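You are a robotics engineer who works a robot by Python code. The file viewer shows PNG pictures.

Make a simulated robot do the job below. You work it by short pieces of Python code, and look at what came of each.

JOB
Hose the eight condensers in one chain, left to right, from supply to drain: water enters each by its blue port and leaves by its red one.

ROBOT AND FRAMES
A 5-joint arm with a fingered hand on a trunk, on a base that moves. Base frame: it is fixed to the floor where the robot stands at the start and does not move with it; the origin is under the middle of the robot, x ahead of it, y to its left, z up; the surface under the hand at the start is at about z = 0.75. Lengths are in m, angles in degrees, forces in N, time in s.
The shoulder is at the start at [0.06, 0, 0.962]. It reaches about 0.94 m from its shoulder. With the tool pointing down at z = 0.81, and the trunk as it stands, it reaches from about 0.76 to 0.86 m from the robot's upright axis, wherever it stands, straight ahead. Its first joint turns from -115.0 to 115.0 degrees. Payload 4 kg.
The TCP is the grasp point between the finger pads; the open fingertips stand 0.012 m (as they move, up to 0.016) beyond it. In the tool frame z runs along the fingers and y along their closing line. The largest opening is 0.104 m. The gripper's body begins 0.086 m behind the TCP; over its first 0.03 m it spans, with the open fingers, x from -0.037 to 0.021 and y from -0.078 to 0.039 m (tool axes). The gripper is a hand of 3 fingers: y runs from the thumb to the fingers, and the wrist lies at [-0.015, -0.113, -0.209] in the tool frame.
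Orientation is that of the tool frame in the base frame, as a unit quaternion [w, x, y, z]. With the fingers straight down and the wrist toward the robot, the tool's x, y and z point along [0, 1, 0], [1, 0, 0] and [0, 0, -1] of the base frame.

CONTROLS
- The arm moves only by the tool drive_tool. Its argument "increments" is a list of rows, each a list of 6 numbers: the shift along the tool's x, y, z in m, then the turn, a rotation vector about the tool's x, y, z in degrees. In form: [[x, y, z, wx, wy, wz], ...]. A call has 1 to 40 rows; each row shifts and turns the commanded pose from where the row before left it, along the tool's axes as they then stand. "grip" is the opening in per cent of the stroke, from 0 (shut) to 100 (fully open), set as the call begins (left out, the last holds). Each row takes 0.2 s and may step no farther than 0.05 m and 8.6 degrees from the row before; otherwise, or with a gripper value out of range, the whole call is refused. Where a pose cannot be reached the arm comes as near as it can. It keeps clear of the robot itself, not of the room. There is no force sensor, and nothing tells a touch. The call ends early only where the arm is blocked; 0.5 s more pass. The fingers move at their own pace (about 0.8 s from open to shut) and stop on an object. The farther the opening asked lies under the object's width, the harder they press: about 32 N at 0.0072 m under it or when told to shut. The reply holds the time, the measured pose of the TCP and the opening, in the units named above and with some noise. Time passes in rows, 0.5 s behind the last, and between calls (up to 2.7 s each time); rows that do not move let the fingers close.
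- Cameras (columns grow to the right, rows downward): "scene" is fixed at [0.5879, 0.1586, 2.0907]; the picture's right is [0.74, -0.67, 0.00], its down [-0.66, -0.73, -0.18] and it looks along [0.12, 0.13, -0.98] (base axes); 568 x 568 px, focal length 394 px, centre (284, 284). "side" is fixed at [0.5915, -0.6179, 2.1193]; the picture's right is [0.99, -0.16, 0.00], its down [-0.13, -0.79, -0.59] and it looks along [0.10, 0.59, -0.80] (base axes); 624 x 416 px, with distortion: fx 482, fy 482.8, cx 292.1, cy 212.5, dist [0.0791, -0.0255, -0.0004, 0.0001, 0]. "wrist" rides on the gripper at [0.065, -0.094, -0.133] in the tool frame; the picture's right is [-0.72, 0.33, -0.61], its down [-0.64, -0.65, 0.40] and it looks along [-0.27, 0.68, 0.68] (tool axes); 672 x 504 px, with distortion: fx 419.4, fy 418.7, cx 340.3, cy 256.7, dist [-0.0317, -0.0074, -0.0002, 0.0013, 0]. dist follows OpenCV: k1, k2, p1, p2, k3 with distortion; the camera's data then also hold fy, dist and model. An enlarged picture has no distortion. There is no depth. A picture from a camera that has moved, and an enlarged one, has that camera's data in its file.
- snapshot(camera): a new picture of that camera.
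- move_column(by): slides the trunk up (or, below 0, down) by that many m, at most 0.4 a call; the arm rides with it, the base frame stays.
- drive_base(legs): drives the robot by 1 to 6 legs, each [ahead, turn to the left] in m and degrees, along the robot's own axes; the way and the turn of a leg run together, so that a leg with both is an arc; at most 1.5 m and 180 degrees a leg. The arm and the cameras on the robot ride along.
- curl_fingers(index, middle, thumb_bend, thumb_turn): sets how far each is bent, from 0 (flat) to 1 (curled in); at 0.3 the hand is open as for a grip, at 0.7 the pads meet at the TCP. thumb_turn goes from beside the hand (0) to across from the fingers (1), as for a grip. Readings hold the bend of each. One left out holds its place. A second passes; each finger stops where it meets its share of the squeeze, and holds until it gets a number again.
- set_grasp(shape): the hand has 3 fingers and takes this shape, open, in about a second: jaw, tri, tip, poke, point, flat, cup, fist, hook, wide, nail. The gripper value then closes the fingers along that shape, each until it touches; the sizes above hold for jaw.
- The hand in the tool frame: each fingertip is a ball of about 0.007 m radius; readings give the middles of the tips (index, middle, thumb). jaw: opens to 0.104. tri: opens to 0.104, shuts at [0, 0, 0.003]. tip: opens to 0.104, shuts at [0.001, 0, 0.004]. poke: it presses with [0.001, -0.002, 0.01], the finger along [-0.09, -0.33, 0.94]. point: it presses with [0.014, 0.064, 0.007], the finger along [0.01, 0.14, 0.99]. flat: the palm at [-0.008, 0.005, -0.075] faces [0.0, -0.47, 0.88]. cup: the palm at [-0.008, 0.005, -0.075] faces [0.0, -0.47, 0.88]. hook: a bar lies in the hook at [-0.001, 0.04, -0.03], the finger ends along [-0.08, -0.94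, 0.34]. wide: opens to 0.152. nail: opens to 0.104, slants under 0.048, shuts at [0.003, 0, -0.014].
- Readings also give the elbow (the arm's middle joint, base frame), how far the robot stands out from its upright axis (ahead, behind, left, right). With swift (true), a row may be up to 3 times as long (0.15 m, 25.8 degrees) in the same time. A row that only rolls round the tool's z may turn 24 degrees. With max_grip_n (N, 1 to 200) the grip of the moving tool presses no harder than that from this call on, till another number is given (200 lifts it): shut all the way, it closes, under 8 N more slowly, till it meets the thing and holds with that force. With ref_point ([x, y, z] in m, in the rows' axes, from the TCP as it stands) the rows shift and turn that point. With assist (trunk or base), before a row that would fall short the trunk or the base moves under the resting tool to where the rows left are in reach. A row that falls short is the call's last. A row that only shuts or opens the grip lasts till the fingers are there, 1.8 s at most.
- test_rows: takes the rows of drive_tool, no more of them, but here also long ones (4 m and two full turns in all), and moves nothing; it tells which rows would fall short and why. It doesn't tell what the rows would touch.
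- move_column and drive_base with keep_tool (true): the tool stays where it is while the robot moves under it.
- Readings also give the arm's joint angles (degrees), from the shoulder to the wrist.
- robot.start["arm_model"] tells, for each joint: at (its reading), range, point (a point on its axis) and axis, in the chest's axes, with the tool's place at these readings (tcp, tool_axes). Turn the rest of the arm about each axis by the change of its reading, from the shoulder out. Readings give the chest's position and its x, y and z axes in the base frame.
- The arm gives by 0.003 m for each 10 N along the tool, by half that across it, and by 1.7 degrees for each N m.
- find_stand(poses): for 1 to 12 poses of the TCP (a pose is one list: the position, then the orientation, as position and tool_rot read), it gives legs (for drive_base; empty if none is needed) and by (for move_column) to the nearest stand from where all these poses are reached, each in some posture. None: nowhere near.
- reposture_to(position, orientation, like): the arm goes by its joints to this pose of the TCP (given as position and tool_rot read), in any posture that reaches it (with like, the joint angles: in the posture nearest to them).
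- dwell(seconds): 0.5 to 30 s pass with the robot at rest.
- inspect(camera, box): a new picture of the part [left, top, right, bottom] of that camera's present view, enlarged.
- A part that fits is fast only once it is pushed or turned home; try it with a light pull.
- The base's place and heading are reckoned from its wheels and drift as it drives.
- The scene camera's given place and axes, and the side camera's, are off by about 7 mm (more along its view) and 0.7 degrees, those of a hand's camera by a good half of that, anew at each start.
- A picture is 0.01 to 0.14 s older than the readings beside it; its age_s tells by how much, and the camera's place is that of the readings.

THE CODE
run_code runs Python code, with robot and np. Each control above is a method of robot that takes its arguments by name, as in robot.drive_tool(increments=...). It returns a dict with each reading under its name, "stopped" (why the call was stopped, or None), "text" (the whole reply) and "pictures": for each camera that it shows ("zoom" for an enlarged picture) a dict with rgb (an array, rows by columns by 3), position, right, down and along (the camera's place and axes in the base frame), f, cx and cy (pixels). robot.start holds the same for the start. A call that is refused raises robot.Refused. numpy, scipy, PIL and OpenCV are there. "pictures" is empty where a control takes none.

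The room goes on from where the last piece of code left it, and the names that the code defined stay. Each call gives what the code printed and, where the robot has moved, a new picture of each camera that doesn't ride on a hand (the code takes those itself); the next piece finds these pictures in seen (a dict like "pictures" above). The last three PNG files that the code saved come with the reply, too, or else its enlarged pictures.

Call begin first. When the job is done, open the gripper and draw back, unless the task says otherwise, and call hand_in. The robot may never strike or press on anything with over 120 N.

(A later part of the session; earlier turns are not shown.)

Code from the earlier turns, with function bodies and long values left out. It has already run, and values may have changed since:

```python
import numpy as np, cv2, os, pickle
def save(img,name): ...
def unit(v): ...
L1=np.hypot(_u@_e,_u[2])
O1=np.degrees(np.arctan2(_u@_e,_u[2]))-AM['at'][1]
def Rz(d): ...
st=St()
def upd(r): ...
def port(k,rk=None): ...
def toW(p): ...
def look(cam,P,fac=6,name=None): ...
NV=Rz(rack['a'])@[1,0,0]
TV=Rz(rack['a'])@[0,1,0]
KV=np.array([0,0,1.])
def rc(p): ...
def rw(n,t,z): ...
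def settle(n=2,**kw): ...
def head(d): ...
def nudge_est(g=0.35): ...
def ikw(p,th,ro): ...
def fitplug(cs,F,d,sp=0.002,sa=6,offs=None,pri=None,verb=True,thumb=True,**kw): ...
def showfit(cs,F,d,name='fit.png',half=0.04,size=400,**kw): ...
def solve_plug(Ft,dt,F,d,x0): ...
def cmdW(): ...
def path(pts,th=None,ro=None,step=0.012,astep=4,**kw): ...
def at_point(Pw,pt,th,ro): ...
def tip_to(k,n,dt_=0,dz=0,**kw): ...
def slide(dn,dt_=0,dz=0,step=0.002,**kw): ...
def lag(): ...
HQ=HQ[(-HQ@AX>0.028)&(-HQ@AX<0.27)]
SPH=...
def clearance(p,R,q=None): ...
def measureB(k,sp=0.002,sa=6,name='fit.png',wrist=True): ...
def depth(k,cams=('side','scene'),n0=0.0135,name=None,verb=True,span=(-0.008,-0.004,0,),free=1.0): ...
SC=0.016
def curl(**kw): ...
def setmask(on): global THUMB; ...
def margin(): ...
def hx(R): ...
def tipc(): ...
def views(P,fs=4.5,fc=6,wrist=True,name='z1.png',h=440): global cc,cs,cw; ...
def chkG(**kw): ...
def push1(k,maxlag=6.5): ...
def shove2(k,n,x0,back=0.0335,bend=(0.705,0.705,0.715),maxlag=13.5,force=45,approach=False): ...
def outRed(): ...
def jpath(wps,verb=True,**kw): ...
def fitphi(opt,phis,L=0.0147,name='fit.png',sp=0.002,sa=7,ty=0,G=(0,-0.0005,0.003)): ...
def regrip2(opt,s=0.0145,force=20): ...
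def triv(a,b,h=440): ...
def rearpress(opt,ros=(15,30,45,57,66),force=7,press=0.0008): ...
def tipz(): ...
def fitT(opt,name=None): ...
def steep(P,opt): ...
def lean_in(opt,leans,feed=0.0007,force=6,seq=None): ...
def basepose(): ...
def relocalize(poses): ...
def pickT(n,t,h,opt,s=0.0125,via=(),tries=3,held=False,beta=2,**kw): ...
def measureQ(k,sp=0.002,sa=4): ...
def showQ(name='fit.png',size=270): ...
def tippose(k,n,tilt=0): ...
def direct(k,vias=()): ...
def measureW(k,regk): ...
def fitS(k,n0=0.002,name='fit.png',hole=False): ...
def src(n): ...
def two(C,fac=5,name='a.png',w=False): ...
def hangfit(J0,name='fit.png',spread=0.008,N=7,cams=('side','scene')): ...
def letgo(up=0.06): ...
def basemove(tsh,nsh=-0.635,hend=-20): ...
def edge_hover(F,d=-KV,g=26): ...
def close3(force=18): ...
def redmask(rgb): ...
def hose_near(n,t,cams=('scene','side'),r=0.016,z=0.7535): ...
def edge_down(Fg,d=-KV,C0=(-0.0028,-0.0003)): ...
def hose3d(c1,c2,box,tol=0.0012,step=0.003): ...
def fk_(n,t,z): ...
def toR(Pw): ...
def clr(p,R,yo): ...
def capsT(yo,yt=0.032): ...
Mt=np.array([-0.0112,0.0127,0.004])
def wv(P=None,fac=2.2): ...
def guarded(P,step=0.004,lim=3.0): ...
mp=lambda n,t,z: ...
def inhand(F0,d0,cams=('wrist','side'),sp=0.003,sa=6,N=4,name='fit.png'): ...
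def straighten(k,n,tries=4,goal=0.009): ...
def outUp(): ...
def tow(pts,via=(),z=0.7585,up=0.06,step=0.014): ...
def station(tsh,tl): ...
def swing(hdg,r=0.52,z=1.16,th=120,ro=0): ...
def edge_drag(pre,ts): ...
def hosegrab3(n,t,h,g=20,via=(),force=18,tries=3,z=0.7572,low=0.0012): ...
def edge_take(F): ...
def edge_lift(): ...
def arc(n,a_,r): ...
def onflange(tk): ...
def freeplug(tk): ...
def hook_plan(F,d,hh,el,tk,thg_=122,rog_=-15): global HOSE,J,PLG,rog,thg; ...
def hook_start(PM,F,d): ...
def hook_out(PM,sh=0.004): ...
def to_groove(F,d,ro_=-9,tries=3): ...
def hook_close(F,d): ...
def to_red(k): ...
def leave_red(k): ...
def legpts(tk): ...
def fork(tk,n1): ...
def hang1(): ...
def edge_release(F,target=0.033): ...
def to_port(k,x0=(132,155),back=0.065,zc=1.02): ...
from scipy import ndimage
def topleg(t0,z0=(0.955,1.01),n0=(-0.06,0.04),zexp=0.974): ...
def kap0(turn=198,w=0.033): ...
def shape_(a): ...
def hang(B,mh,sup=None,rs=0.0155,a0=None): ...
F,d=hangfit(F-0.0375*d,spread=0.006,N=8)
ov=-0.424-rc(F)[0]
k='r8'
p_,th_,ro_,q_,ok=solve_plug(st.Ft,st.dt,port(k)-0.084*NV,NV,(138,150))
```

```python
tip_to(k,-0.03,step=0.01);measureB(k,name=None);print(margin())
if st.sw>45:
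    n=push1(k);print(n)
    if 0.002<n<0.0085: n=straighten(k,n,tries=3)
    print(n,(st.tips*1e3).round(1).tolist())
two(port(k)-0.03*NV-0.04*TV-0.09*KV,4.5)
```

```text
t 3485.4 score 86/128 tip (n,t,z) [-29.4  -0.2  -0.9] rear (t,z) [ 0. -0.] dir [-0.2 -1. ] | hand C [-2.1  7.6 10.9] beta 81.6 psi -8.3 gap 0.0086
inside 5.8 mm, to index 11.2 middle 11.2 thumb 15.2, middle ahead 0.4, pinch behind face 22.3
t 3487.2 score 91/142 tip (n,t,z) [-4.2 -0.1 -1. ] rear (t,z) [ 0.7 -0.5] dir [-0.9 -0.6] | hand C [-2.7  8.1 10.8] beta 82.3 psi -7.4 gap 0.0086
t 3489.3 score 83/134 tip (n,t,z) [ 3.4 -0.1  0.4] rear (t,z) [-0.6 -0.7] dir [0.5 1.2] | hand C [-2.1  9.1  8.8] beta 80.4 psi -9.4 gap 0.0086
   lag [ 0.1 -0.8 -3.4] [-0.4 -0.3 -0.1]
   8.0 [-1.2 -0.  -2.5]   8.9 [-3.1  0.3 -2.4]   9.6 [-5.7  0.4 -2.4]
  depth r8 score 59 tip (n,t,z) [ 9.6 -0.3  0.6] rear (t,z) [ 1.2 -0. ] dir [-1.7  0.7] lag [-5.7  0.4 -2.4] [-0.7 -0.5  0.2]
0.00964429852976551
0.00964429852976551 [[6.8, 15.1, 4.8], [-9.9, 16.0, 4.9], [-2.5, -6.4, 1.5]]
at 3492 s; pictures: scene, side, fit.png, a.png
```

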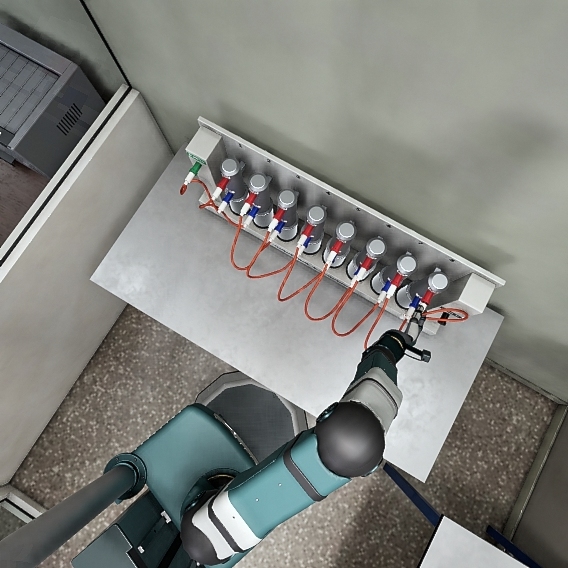

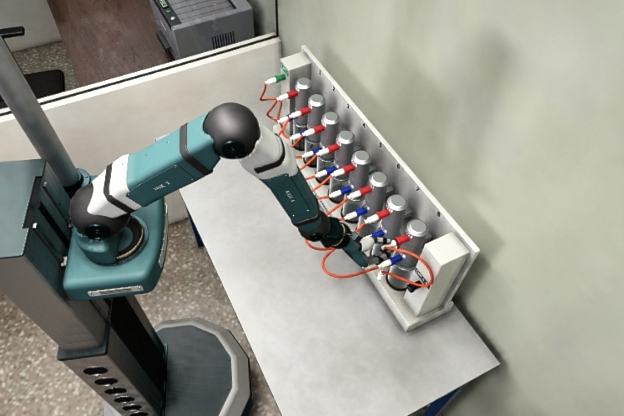

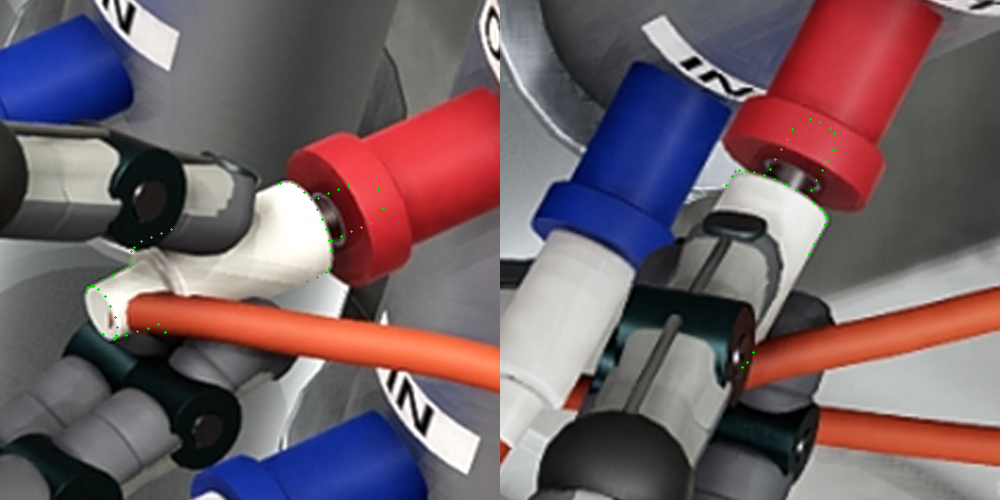

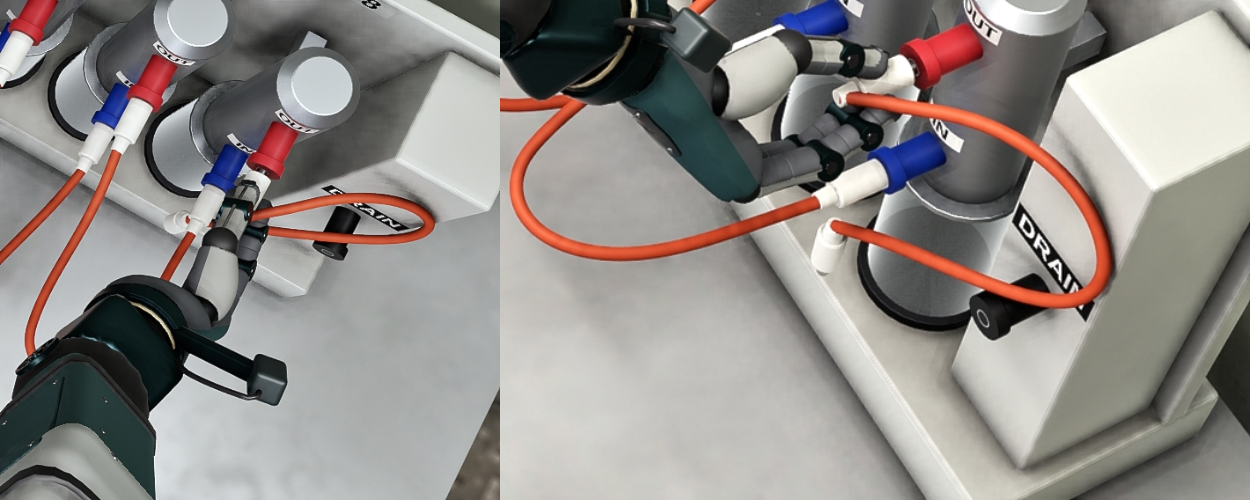

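```python
curl(index=.59,middle=.59,thumb_bend=.59);n=depth(k,n0=n,span=(0,))
n=shove2(k,n,(st.cth,st.cro));print(n);tk=rc(port(k))[1]
views(rw(-0.02,tk-0.04,0.95),fs=4,fc=5)
```

```text
curl {'index': 0.59, 'middle': 0.59, 'thumb_bend': 0.59} [0.59, 0.59, 0.59, 1.0] [[6.5, 20.9, 5.6], [-11.2, 21.1, 3.7], [-6.1, -21.7, 2.8]] gap 0.029 None
  depth r8 score 114 tip (n,t,z) [ 9.5 -0.1  0.3] rear (t,z) [0.7 1.3] dir [-0.9 -1.1] lag [ 1.1 -0.2 -2.9] [-0.5 -0.5 -0.2]
   curl {'index': 0.705, 'middle': 0.705, 'thumb_bend': 0.715} [0.64, 0.67, 0.7, 1.0] [[7.3, 11.6, 4.4], [-11.6, 8.2, 6.6], [-0.9, -6.1, 3.3]] gap 0.0046 None
   lag [ 1.8 -0.5 -0.2] [ 0.1  1.5 -0.2]
   9.3 [-2.4  1.6 -0.3]   9.9 [-5.1  1.6 -0.2]   10.4 [-5.3  2.4  0.2]   11.2 [-7.6  3.3 -1. ]   12.5 [-7.4  3.1 -0.7]   14.0 [-8.5  3.3 -0. ][[5.9, 12.0, 4.3], [-10.2, 2.9, 3.0], [1.1, -6.7, 1.6]]
   curl {'index': 0.56, 'middle': 0.56, 'thumb_bend': 0.56} [0.56, 0.56, 0.57, 1.0] [[6.1, 24.4, 4.6], [-10.9, 24.5, 4.3], [-6.4, -25.9, 2.4]] gap 0.037 None
  depth r8 score 139 tip (n,t,z) [13.9  0.2  0.3] rear (t,z) [-2.1 -0.3] dir [2.6 0.7] lag [0.2 0.3 0.1] [-0.4 -0.5 -0.1]
0.013929011242557287
at 3511 s; pictures: scene, side, fit2.png, fit.png, z1.png
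```

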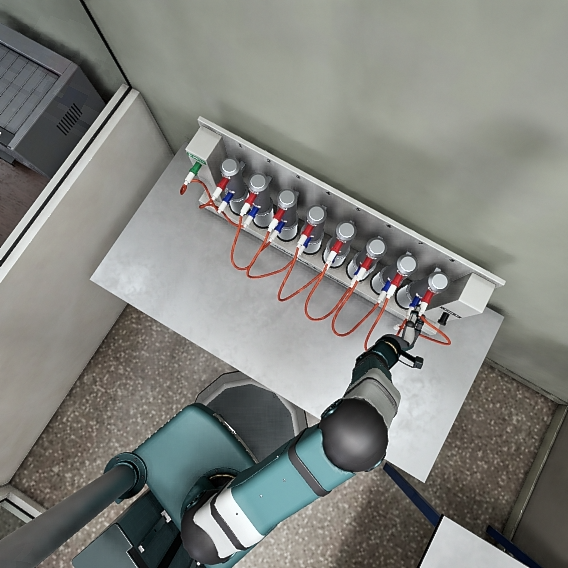

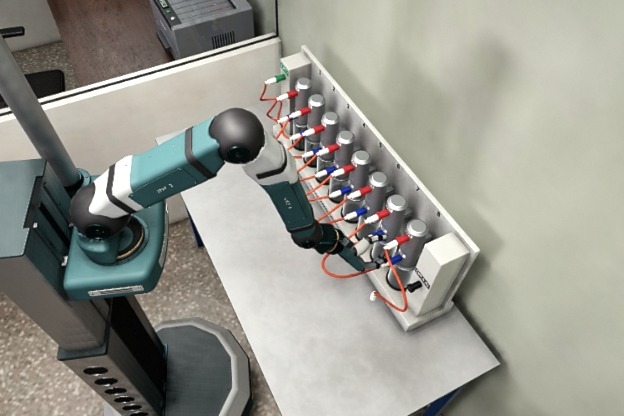

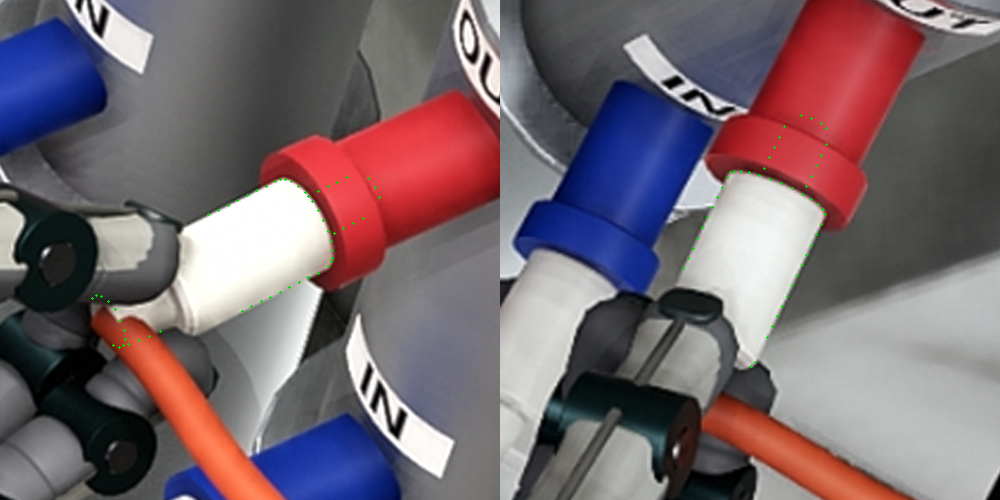

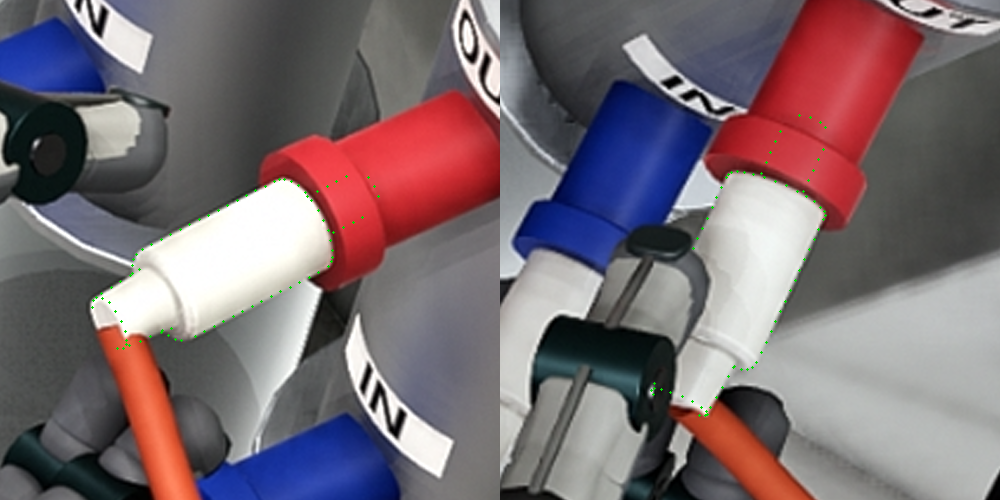

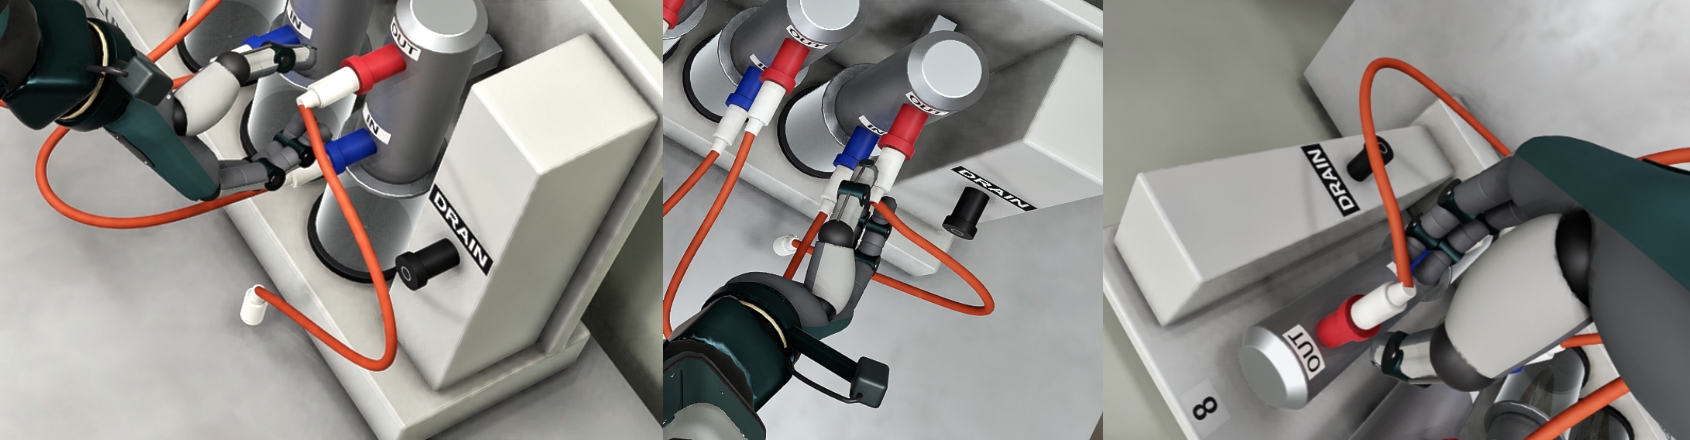

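```python
m0=st.margin;st.margin=-0.02
try:
    p0=toW(st.cp);path([p0-0.004*NV+0.012*TV-0.002*KV,p0-0.012*NV+0.024*TV-0.002*KV,p0-0.05*NV+0.024*TV+0.006*KV],step=0.005,grip=45,max_grip_n=15)
    path([p0-0.10*NV+0.0*TV+0.04*KV,p0-0.16*NV-0.06*TV+0.07*KV],step=0.015)
finally: st.margin=m0
st.occ=False
path([(rw(-0.24,-0.88,1.10),140,80),(rw(-0.25,-0.93,1.02),125,0)],step=0.03,astep=8,grip=30)
upd(robot.dwell(seconds=2))
F,d=hangfit(rw(-0.04,-0.71,0.83),spread=0.025,N=20);views(rw(-0.04,-0.76,0.90),fs=4.5,fc=5.5,wrist=False)
```

```text
score 68 F [-0.0302 -0.6923  0.7861] J [-0.0303 -0.6924  0.8236] (np.float64(51.9), np.float64(-89.7))
at 3524 s; pictures: scene, side, fit.png, z1.png
```

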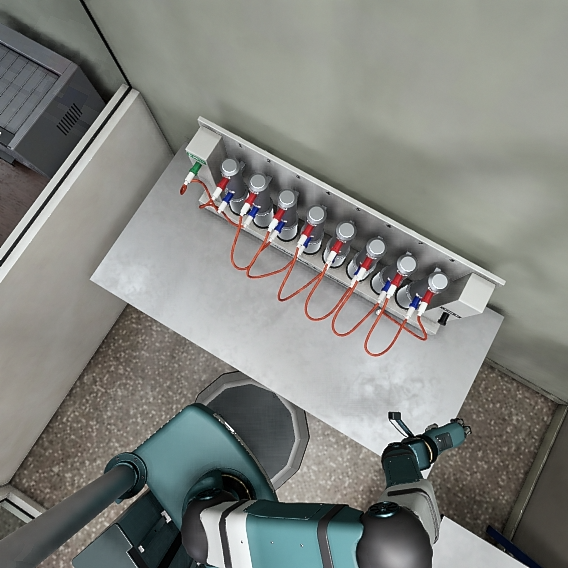

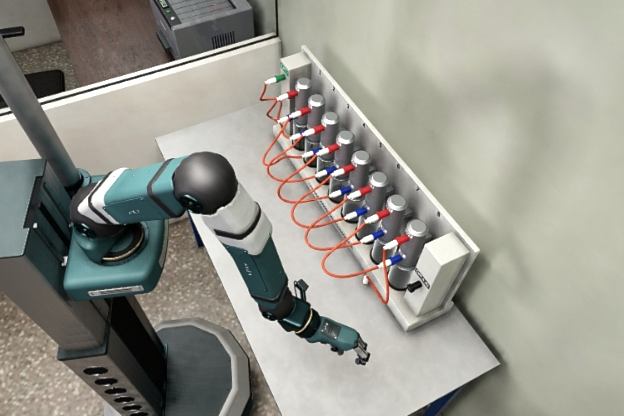

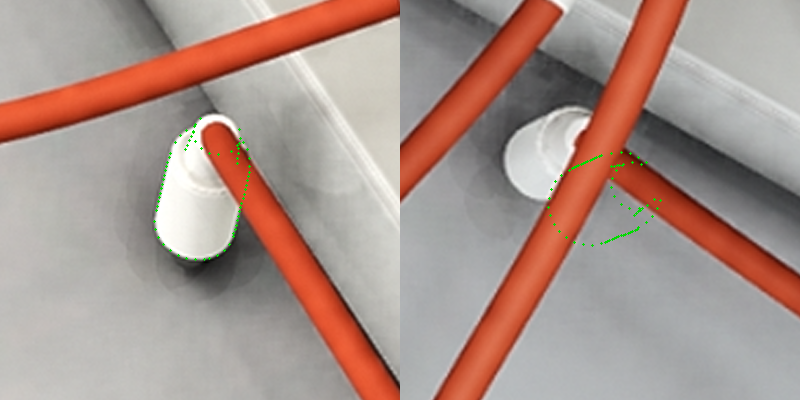

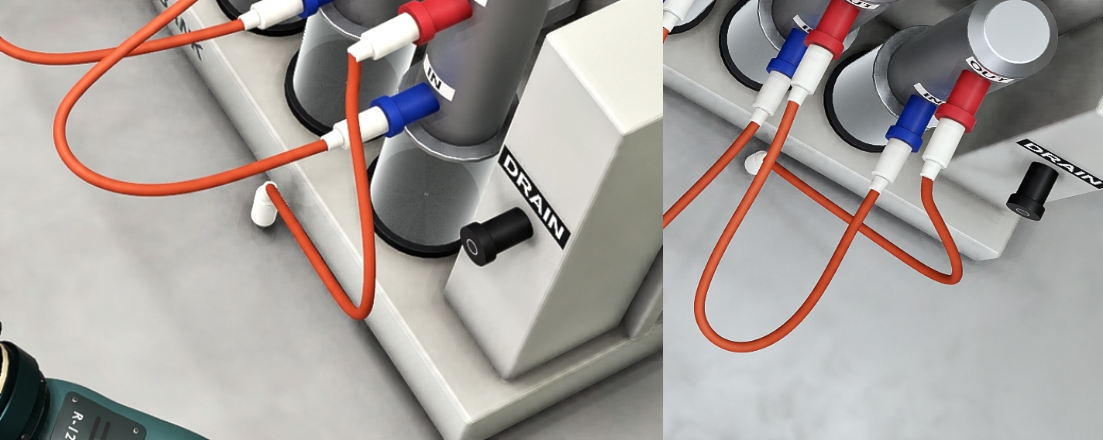

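```python
F,d=hangfit(rw(-0.028,-0.682,0.802),spread=0.006,N=10);J=F-0.0375*d;n,t,z=rc(J)
c1=look('side',rw(-0.04,-0.74,0.86),6);c2=look('scene',rw(-0.04,-0.74,0.86),7)
Q=hose3d(c1,c2,((-0.09,0.0),(-0.84,-0.67),(0.79,0.94)),step=0.0015)
I=np.round((Q-Q.min(0))/0.0015).astype(int);A=np.zeros(I.max(0)+1,bool);A[tuple(I.T)]=1;L,m=ndimage.label(A,np.ones((3,3,3)));l=L[tuple(I.T)]
S=Q[l==l[np.argmin(np.linalg.norm(Q-[n,t-0.01,z+0.005],axis=1))]];r=np.linalg.norm(S-[n,t,z],axis=1);LEG=[]
for a in (0.012,0.022,0.035,0.05,0.07,0.09,0.11,0.13,0.15):
    s=S[abs(r-a)<0.002]
    if len(s): v=s.mean(0)-[n,t,z];LEG.append(s.mean(0));print(a,s.mean(0).round(4),s.std(0).round(3),'heading %.0f el %.0f'%(np.degrees(np.arctan2(v[1],v[0])),np.degrees(np.arcsin(v[2]/np.linalg.norm(v)))))
```

```text
score 118 F [-0.0219 -0.6835  0.7642] J [-0.022  -0.6836  0.8017] (np.float64(18.9), np.float64(-89.8))
0.012 [-0.0226 -0.6915  0.8013] [0.003 0.003 0.008] heading -94 el -3
0.022 [-0.0261 -0.701   0.809 ] [0.003 0.004 0.009] heading -103 el 22
0.035 [-0.0295 -0.7111  0.8177] [0.003 0.006 0.01 ] heading -105 el 29
0.05 [-0.0333 -0.7222  0.8277] [0.003 0.008 0.011] heading -106 el 33
0.07 [-0.0373 -0.7401  0.8372] [0.003 0.008 0.012] heading -105 el 31
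0.09 [-0.0409 -0.7574  0.8458] [0.006 0.008 0.016] heading -104 el 30
0.11 [-0.0477 -0.7686  0.8635] [0.005 0.013 0.014] heading -107 el 35
0.13 [-0.0531 -0.7802  0.8782] [0.007 0.02  0.017] heading -108 el 37
0.15 [-0.0579 -0.7927  0.8927] [0.007 0.025 0.018] heading -108 el 38
at 3524 s; pictures: fit.png
```

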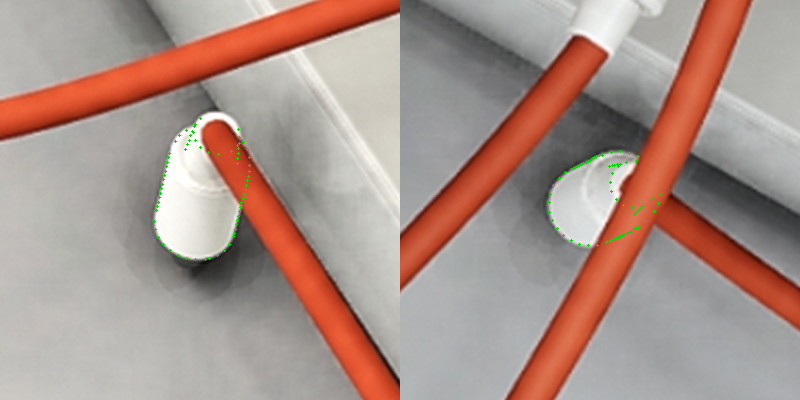

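```python
lp=np.array([(-0.04,-0.735,0.951),(-0.08,-0.733,0.954),(-0.11,-0.731,0.96),(-0.14,-0.726,0.966),(-0.155,-0.721,0.969),(-0.172,-0.71,0.977),(-0.188,-0.69,0.998),(-0.185,-0.675,1.015),(-0.16,-0.66,1.03),(-0.11,-0.65,1.04),(-0.04,-0.645,1.048)])
dens=lambda a,m=5: np.vstack([a[i]+(a[i+1]-a[i])*u for i in range(len(a)-1) for u in np.arange(m)/m])
LOOPS=np.array([rw(*x) for s in (0,0.092,0.184) for x in dens(lp)+[0,s,0]])
def loopclr(p,R,q,O=None):
    O=LOOPS if O is None else O
    nm=[s[0] for s in SPH];C=[p+R@s[1] for s in SPH];r=[s[2] for s in SPH]
    a=np.radians(q[1]+O1);el=toW(st.c+st.Rc@(np.array([0.06,0,0])+Rz(-q[0])@[L1*np.sin(a),0,L1*np.cos(a)]))
    for u in (0.15,0.3,0.45,0.6): nm.append('forearm');C.append(C[0]+(el-C[0])*u);r.append(0.043+0.015*u)
    n0=len(C);C=np.vstack([C,p+HQ@R.T]);r=np.r_[r,np.full(len(HQ),0.001)];D=np.linalg.norm(C[:,None]-O[None],axis=2)-r[:,None]-0.0035;i,j=np.unravel_index(D.argmin(),D.shape)
    return round(D[i,j]*1e3),nm[i] if i<n0 else 'hand',rc(O[j]).round(2).tolist()
print([(s[0],s[2]) for s in SPH])
for th_ in (122,116,110):
  for ro_ in (-15,-5,5):
    out=[]
    for m in ((-0.05,-0.66,0.822),(-0.006,-0.672,0.817),(-0.006,-0.70,0.816),(-0.026,-0.695,0.785)):
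        p_=at_point(rw(*m),Mt,th_,ro_);R_w,q_,ok=ikw(p_,th_,ro_);c_=clearance(p_,R_w,q_);out.append((round(c_[0]*1e3),c_[2],loopclr(p_,R_w,q_)[:2]))
    print(th_,ro_,'hx %.0f tilt'%hx(R_w),np.degrees(np.arcsin(-R_w[2,:2])).round(),ok,out)
```

```text
[('wrist', 0.039), ('thumbbase', 0.014), ('thumb0', 0.014)]
122 -15 hx 83 tilt [ 13. -20.] True [(33, 'b7', (-1, 'hand')), (20, 'b7', (-18, 'wrist')), (25, 'b7', (-8, 'wrist')), (32, 'table', (5, 'forearm'))]
122 -5 hx 77 tilt [  4. -21.] True [(31, 'b7', (-2, 'hand')), (17, 'b7', (-16, 'wrist')), (28, 'b7', (-9, 'forearm')), (34, 'table', (8, 'forearm'))]
122 5 hx 71 tilt [ -4. -21.] True [(30, 'b7', (-4, 'hand')), (19, 'b7', (-14, 'wrist')), (32, 'b7', (-10, 'forearm')), (35, 'table', (10, 'forearm'))]
116 -15 hx 81 tilt [ 13. -25.] True [(40, 'b7', (16, 'hand')), (27, 'b7', (-8, 'forearm')), (31, 'b7', (2, 'forearm')), (26, 'table', (18, 'forearm'))]
116 -5 hx 76 tilt [  4. -27.] True [(38, 'b7', (16, 'hand')), (24, 'b7', (-6, 'forearm')), (33, 'b7', (3, 'hand')), (28, 'table', (19, 'forearm'))]
116 5 hx 72 tilt [ -4. -27.] True [(36, 'b7', (14, 'hand')), (24, 'b7', (-4, 'forearm')), (37, 'b7', (3, 'forearm')), (30, 'table', (22, 'forearm'))]
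110 -15 hx 80 tilt [ 14. -31.] True [(47, 'b7', (34, 'hand')), (33, 'b7', (4, 'forearm')), (37, 'b7', (10, 'forearm')), (21, 'table', (27, 'forearm'))]
110 -5 hx 76 tilt [  5. -33.] True [(45, 'b7', (35, 'hand')), (31, 'b7', (5, 'forearm')), (37, 'b7', (12, 'forearm')), (23, 'table', (29, 'forearm'))]
110 5 hx 72 tilt [ -5. -33.] True [(44, 'b7', (32, 'hand')), (30, 'b7', (8, 'forearm')), (41, 'b7', (15, 'forearm')), (25, 'table', (31, 'forearm'))]
at 3524 s; pictures: none, as the robot has not moved
```

```python
thg,rog=110,-5
W=[(rw(-0.24,-0.88,0.90),115,rog),(rw(-0.20,-0.80,0.835),thg,rog),(at_point(rw(-0.13,-0.70,0.823),Mt,thg,rog),thg,rog),(at_point(rw(-0.06,-0.672,0.822),Mt,thg,rog),thg,rog)]
def chk(W):
    p0,t0,r0=toW(st.cp),st.cth,st.cro;w=(999,)
    for p1,t1,r1 in W:
        for u in np.linspace(0.1,1,10):
            p=p0+(p1-p0)*u;R,q,ok=ikw(p,t0+(t1-t0)*u,r0+(r1-r0)*u);w=min(w,loopclr(p,R,q)+(rc(p).round(3).tolist(),))
        p0,t0,r0=p1,t1,r1
    return w
w=chk(W);print(w)
if w[0]>5:
    path(W[:2],step=0.025,astep=6,grip=30,max_grip_n=18);curl(index=0.66,middle=0.66,thumb_bend=0.48)
    path(W[2:],step=0.012);settle(1);nudge_est(0.5);st.occ=True
    z=look('wrist',F-0.012*d,3.2);z['wmin']=75
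    F1,d1=fitplug([z],F,d,0.002,3,thumb=False,verb=False);showfit([z],F1,d1,'fit2.png');print(st.score,(rc(F1)-rc(F))*1e3,head(d1),lag()[0])
    p,R=cmdW();print([rc(p+R@x) for x in st.tips]);views(rw(-0.06,-0.70,0.88),fs=4.5,fc=5.5,wrist=False)
```

```text
(36, 'hand', [-0.1, -0.64, 0.96], [-0.07, -0.659, 0.818])
   curl {'index': 0.66, 'middle': 0.66, 'thumb_bend': 0.48} [0.65, 0.66, 0.53, 1.0] [[6.5, 13.0, 3.9], [-11.1, 11.6, 4.9], [-1.7, -35.5, 3.6]] gap 0.0346 None
91.5911047639422 [-0.9229  2.0619  0.964 ] (np.float64(-29.7), np.float64(-87.4)) [-1.4 -0.6  0.2]
[array([-0.0573, -0.6554,  0.8206]), array([-0.0618, -0.6725,  0.8204]), array([-0.0994, -0.6564,  0.7952])]
at 3532 s; pictures: scene, side, fit2.png, z1.png
```

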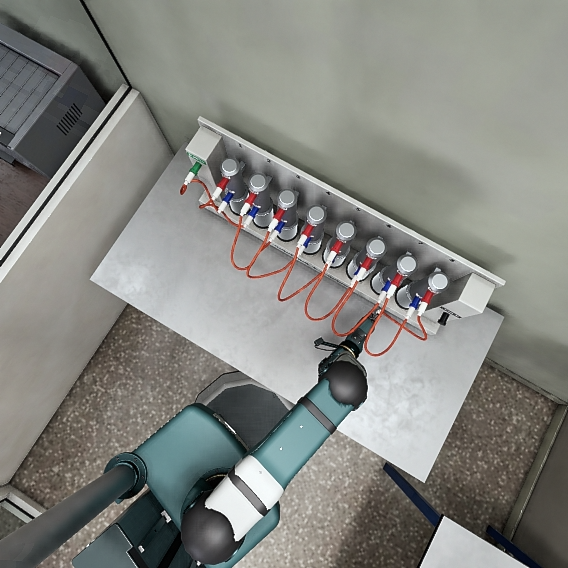

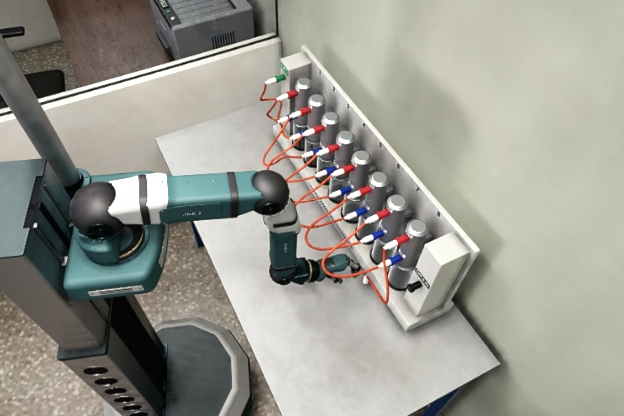

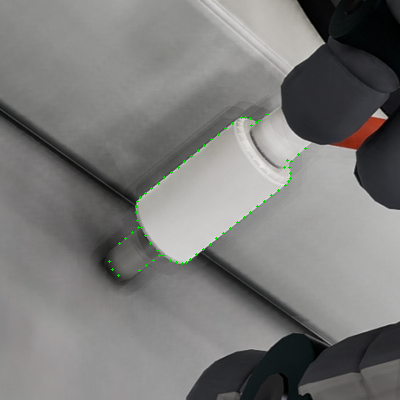

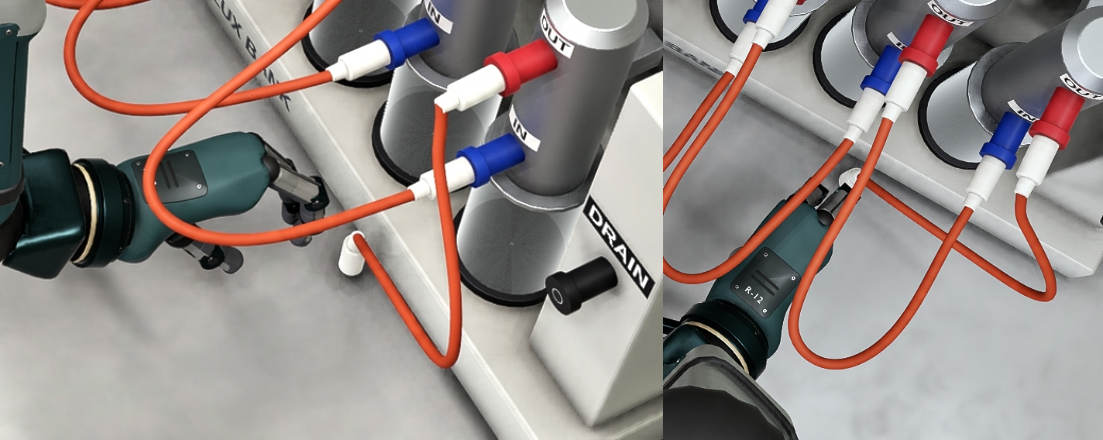

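```python
MP=lambda n,t,z: at_point(rw(n,t,z),Mt,thg,rog)
ok=guarded(MP(-0.009,-0.680,0.8205),0.012,3.5) and guarded(MP(-0.009,-0.704,0.8165),0.008,3.5);a=wv()
ok=ok and guarded(MP(-0.031,-0.702,0.8155),0.004,3.5);print(ok,lag()[0])
upd(robot.dwell(seconds=1.0));b=wv();save(np.hstack([a,b]),'a.png');p,R=cmdW();print([rc(p+R@x) for x in st.tips])
F,d=inhand(rw(-0.036,-0.683,0.7645),-KV,sp=0.005,sa=8,N=10);print('J',rc(F-0.0375*d))
```

```text
True [-0.3 -0.7  0.7]
[array([-0.0263, -0.685 ,  0.8143]), array([-0.0314, -0.7019,  0.8141]), array([-0.0684, -0.6845,  0.7889])]
score 165 F [-0.0348 -0.6805  0.7649] [  6.4 -85.3] C [ 10.9 -13.9  26. ] J [ 8.5 -3.7  7.3] tilt [  6.4 -28.4]
J [-0.0378 -0.6808  0.8023]
at 3543 s; pictures: scene, side, a.png, fit.png
```

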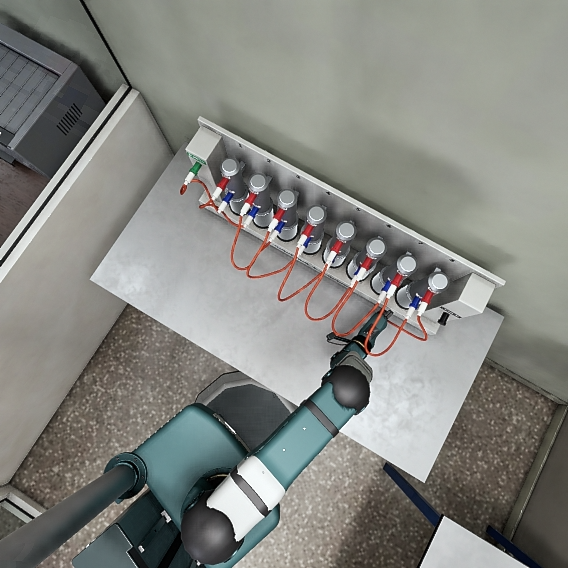

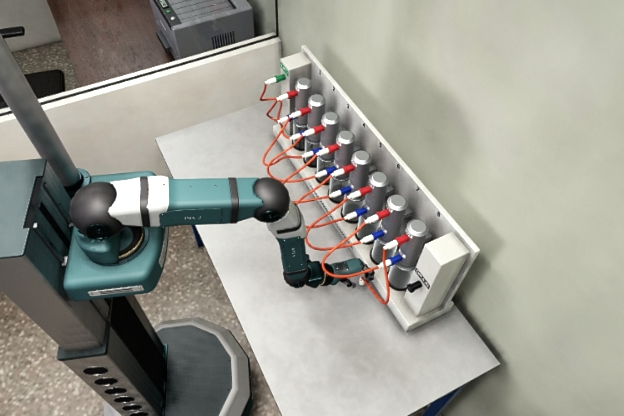

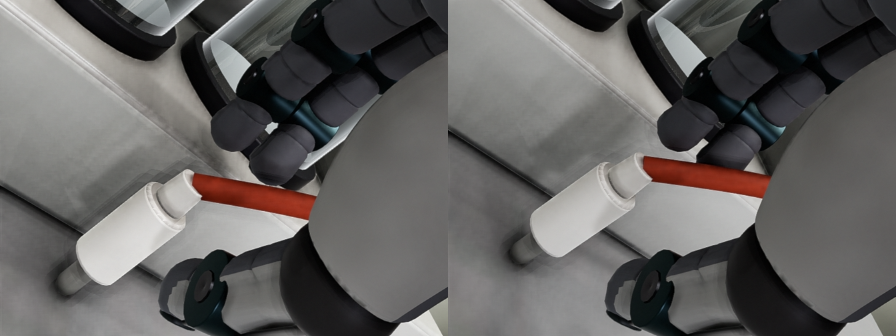

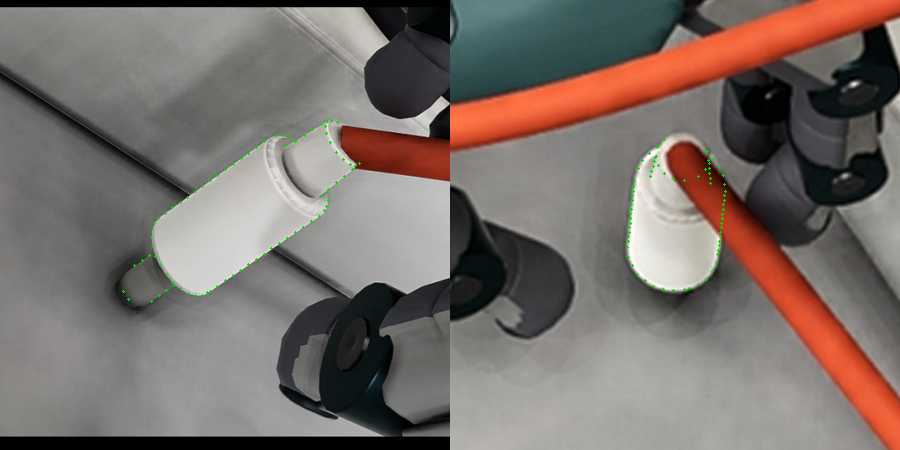

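```python
thg=116;Jw=F-0.0375*d-0.003*NV
P1=at_point(Jw,np.array([0.002,-0.001,0.002]),113,rog);P2=at_point(Jw,np.array([-0.0025,0.0005,-0.003]),thg,rog);print(chk([(P1,113,rog),(P2,thg,rog)]))
curl(thumb_bend=0.51)
path([(P1,113,rog),(P2,thg,rog)],step=0.003,astep=1.5);upd(robot.dwell(seconds=0.8));print(lag()[0])
F,d=inhand(F-0.003*NV,d,sp=0.003,sa=6,N=6);p,R=cmdW();print([rc(p+R@x) for x in st.tips],'J',rc(F-0.0375*d))
```

```text
(17, 'forearm', [-0.19, -0.6, 1.0], [-0.039, -0.679, 0.799])
   curl {'thumb_bend': 0.51} [0.65, 0.66, 0.56, 1.0] [[6.5, 13.0, 3.9], [-11.1, 11.6, 4.9], [-1.0, -33.2, 3.1]] gap 0.0309 None
[-0.7 -1.   0.1]
score 178 F [-0.0378 -0.677   0.7644] [ 37.1 -89.2] C [ 3.4 -7.6 17. ] J [ 1.5  2.  -2.2] tilt [  5.1 -26.3]
[array([-0.0248, -0.6755,  0.8011]), array([-0.0297, -0.6925,  0.8009]), array([-0.0665, -0.6745,  0.7824])] J [-0.0382 -0.6773  0.8019]
at 3546 s; pictures: scene, side, fit.png
```

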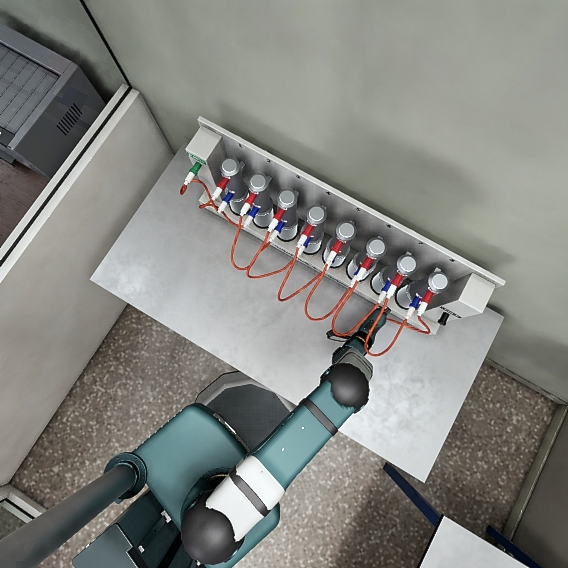

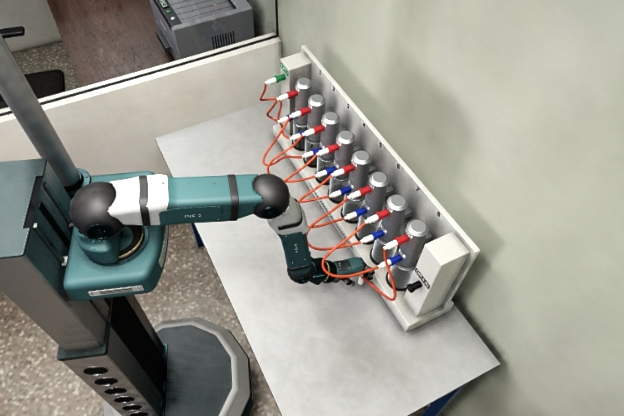

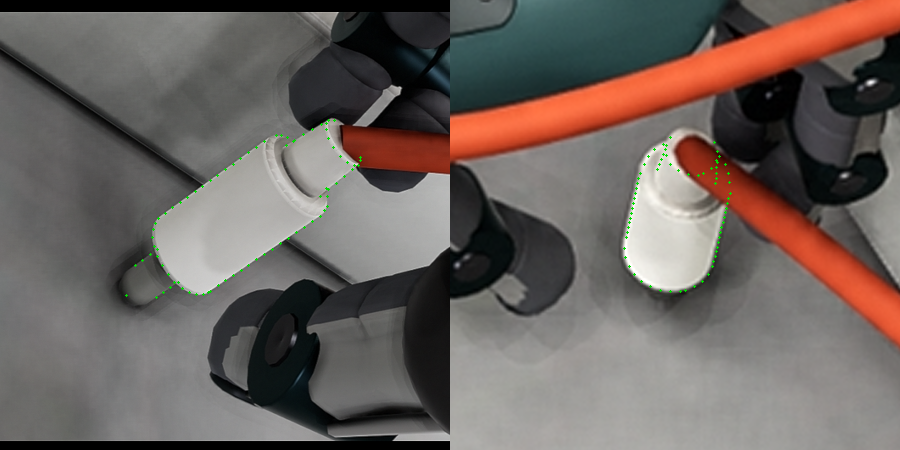

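```python
thg=119;Cw=F-SC*d+0.001*NV;P1=at_point(Cw,np.array([-0.002,0.0,0.0035]),thg,rog);print(chk([(P1,thg,rog)]))
path([(P1,thg,rog)],step=0.003,astep=1.0);upd(robot.dwell(seconds=0.6));print(lag()[0])
F,d=inhand(F,d,sp=0.003,sa=6,N=6);p,R=cmdW();print([rc(p+R@x) for x in st.tips],'J',rc(F-0.0375*d))
```

```text
(12, 'forearm', [-0.18, -0.6, 0.99], [-0.038, -0.675, 0.783])
[-0.9 -1.4  0. ]
score 178 F [-0.0387 -0.6775  0.7644] [ 40.  -89.5] C [-2.8 -1.5  2.9] J [ -4.6   7.1 -16.7] tilt [  4.8 -23.5]
[array([-0.0233, -0.6712,  0.7846]), array([-0.0281, -0.6882,  0.7845]), array([-0.0659, -0.6703,  0.7681])] J [-0.0389 -0.6777  0.8019]
at 3549 s; pictures: scene, side, fit.png
```

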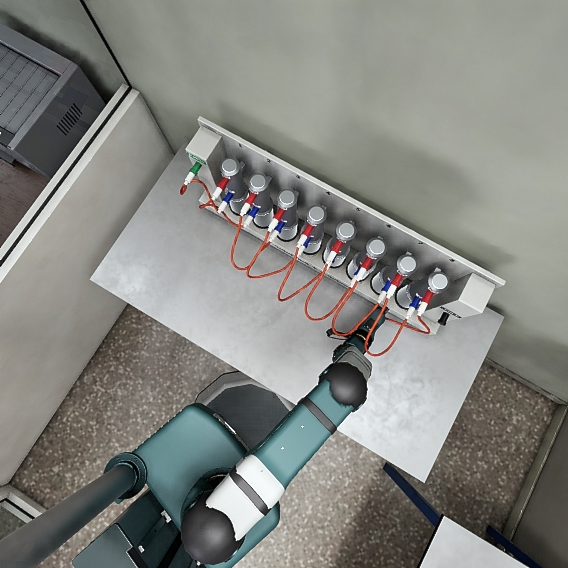

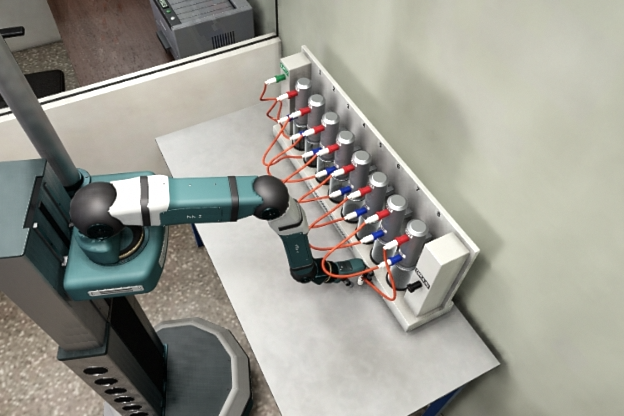

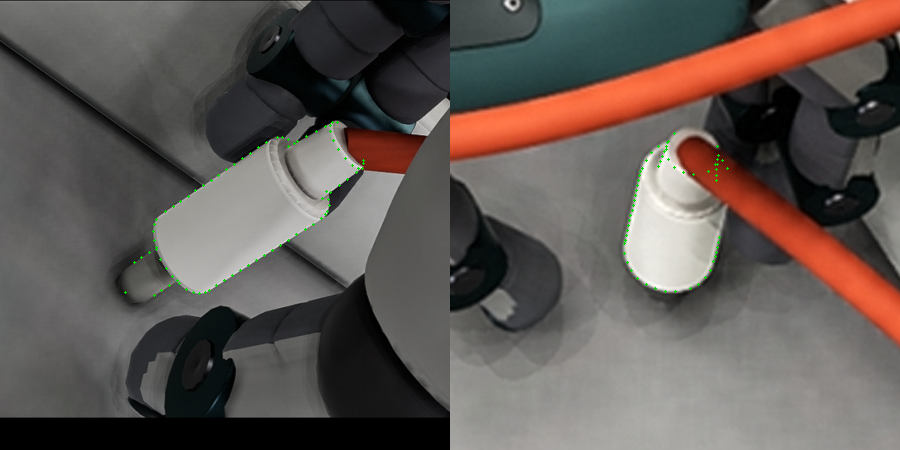

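```python
slide(-0.002,0,0,step=0.003);curl(thumb_bend=0.73);setmask(False);st.occ=True
p,R=cmdW();dt0=unit(np.array([0.08,-0.28,0.95]));F,d=inhand(p+R@(np.array([-0.0024,0.0068,0.003])+SC*dt0),R@dt0,sp=0.002,sa=5,N=8);print(margin(),lag()[0])
k='drain';p_,th_,ro_,q_,ok=solve_plug(st.Ft,st.dt,port(k)-0.075*NV,NV,(137,138));print(round(th_),round(ro_),q_.round(),ok,rc(p_))
p0=toW(st.cp)
W1=[(p0-0.018*NV+0.010*KV,116,-5),(rw(-0.09,-0.73,0.81),112,-5),(rw(-0.12,-0.81,0.825),114,-5),(rw(-0.15,-0.88,0.87),128,0),(rw(-0.18,-0.88,0.98),148,0),(rw(-0.18,-0.84,1.13),170,0)]
print(chk(W1))
```

```text
curl {'thumb_bend': 0.73} [0.61, 0.64, 0.72, 1.0] [[6.8, 17.2, 4.8], [-11.6, 14.2, 4.2], [2.6, -5.9, 2.6]] gap 0.0089 None
score 78 F [-0.03   -0.6791  0.7673] [-14.6 -79.4] C [-2.   6.8  3.7] J [ -3.5  11.8 -17.2] tilt [  4.  -13.3]
inside 6.8 mm, to index 13.7 middle 12.0 thumb 13.4, middle ahead -2.6, pinch behind face 15.2 [-0.9 -0.9 -0.4]
132 133 [ 11.  64.   0. 106.   0. -38. 133.] True [-0.0929 -0.8255  0.9581]
(15, 'forearm', [-0.18, -0.6, 0.99], [-0.042, -0.675, 0.784])
at 3550 s; pictures: scene, side, fit.png
```

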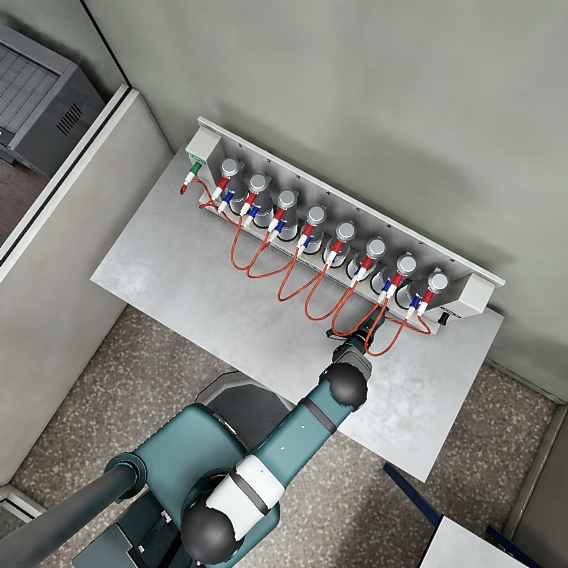

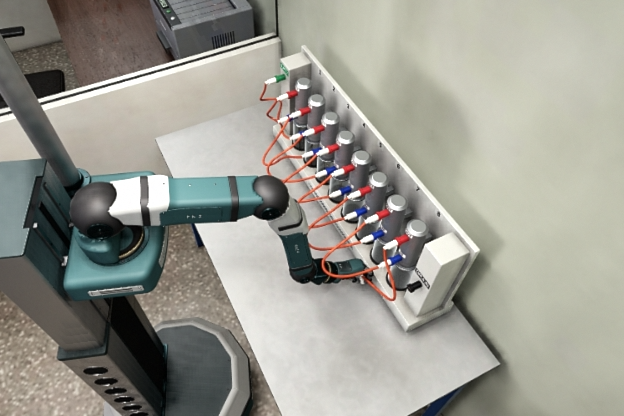

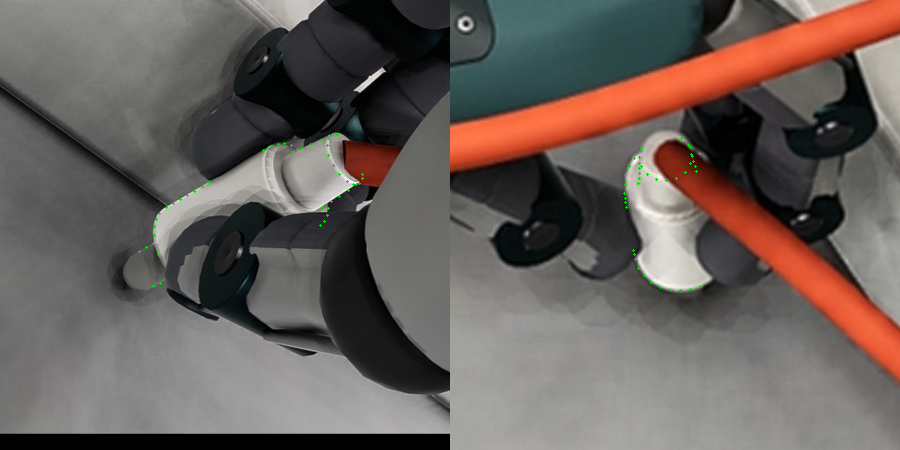

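```python
path(W1,step=0.014,astep=4.5);print(st.worst,(st.tips*1e3).round(1).tolist());two(rw(-0.10,-0.81,1.03),4)
```

```text
(0.0359, 'hand[6, -32, -14]', 'table') [[6.9, 14.1, 3.7], [-11.6, 14.2, 4.2], [-1.4, -6.8, 2.1]]
at 3560 s; pictures: scene, side, a.png
```

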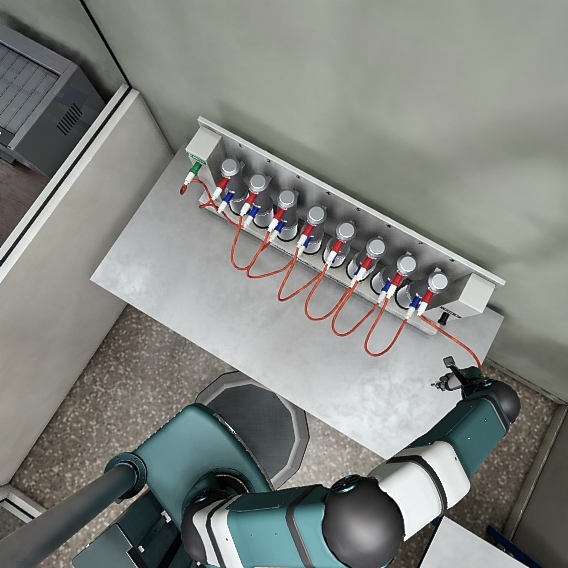

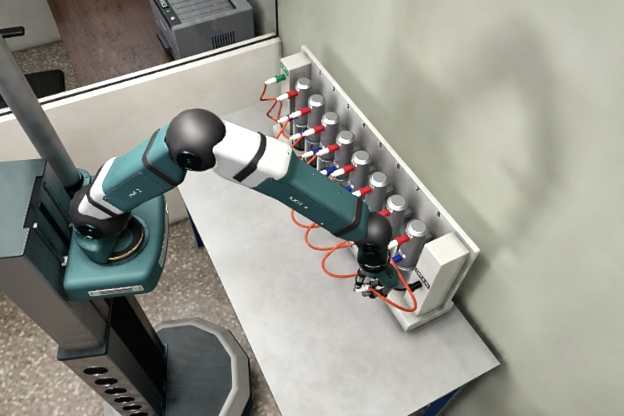

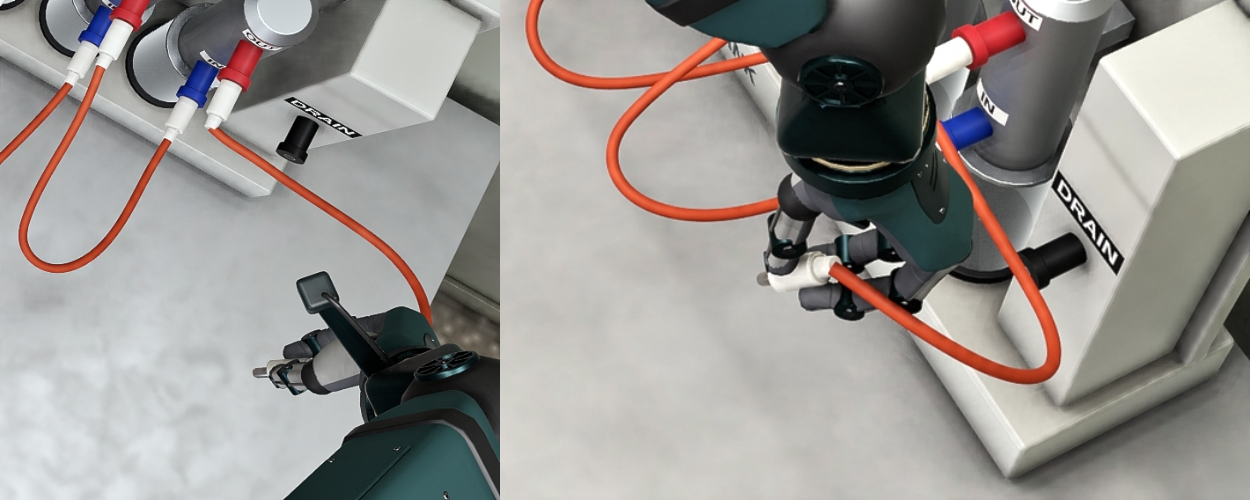

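```python
W2=[(rw(-0.16,-0.79,1.17),170,40),(rw(-0.145,-0.755,1.18),170,ro_),(rw(-0.135,-0.78,1.12),th_+8,ro_),(rw(-0.125,-0.825,1.03),th_,ro_)]
print(chk(W2));path(W2,step=0.014,astep=6);print(st.worst,(st.tips*1e3).round(1).tolist());two(rw(-0.10,-0.79,1.02),4)
```

```text
(98, 'hand', [-0.19, -0.69, 1.0], [-0.125, -0.825, 1.03])
(0.1675, 'hand[12, 38, -68]', 'drainbox') [[6.9, 14.1, 3.7], [-11.6, 14.2, 4.2], [-0.6, -6.4, 1.7]]
at 3568 s; pictures: scene, side, a.png
```

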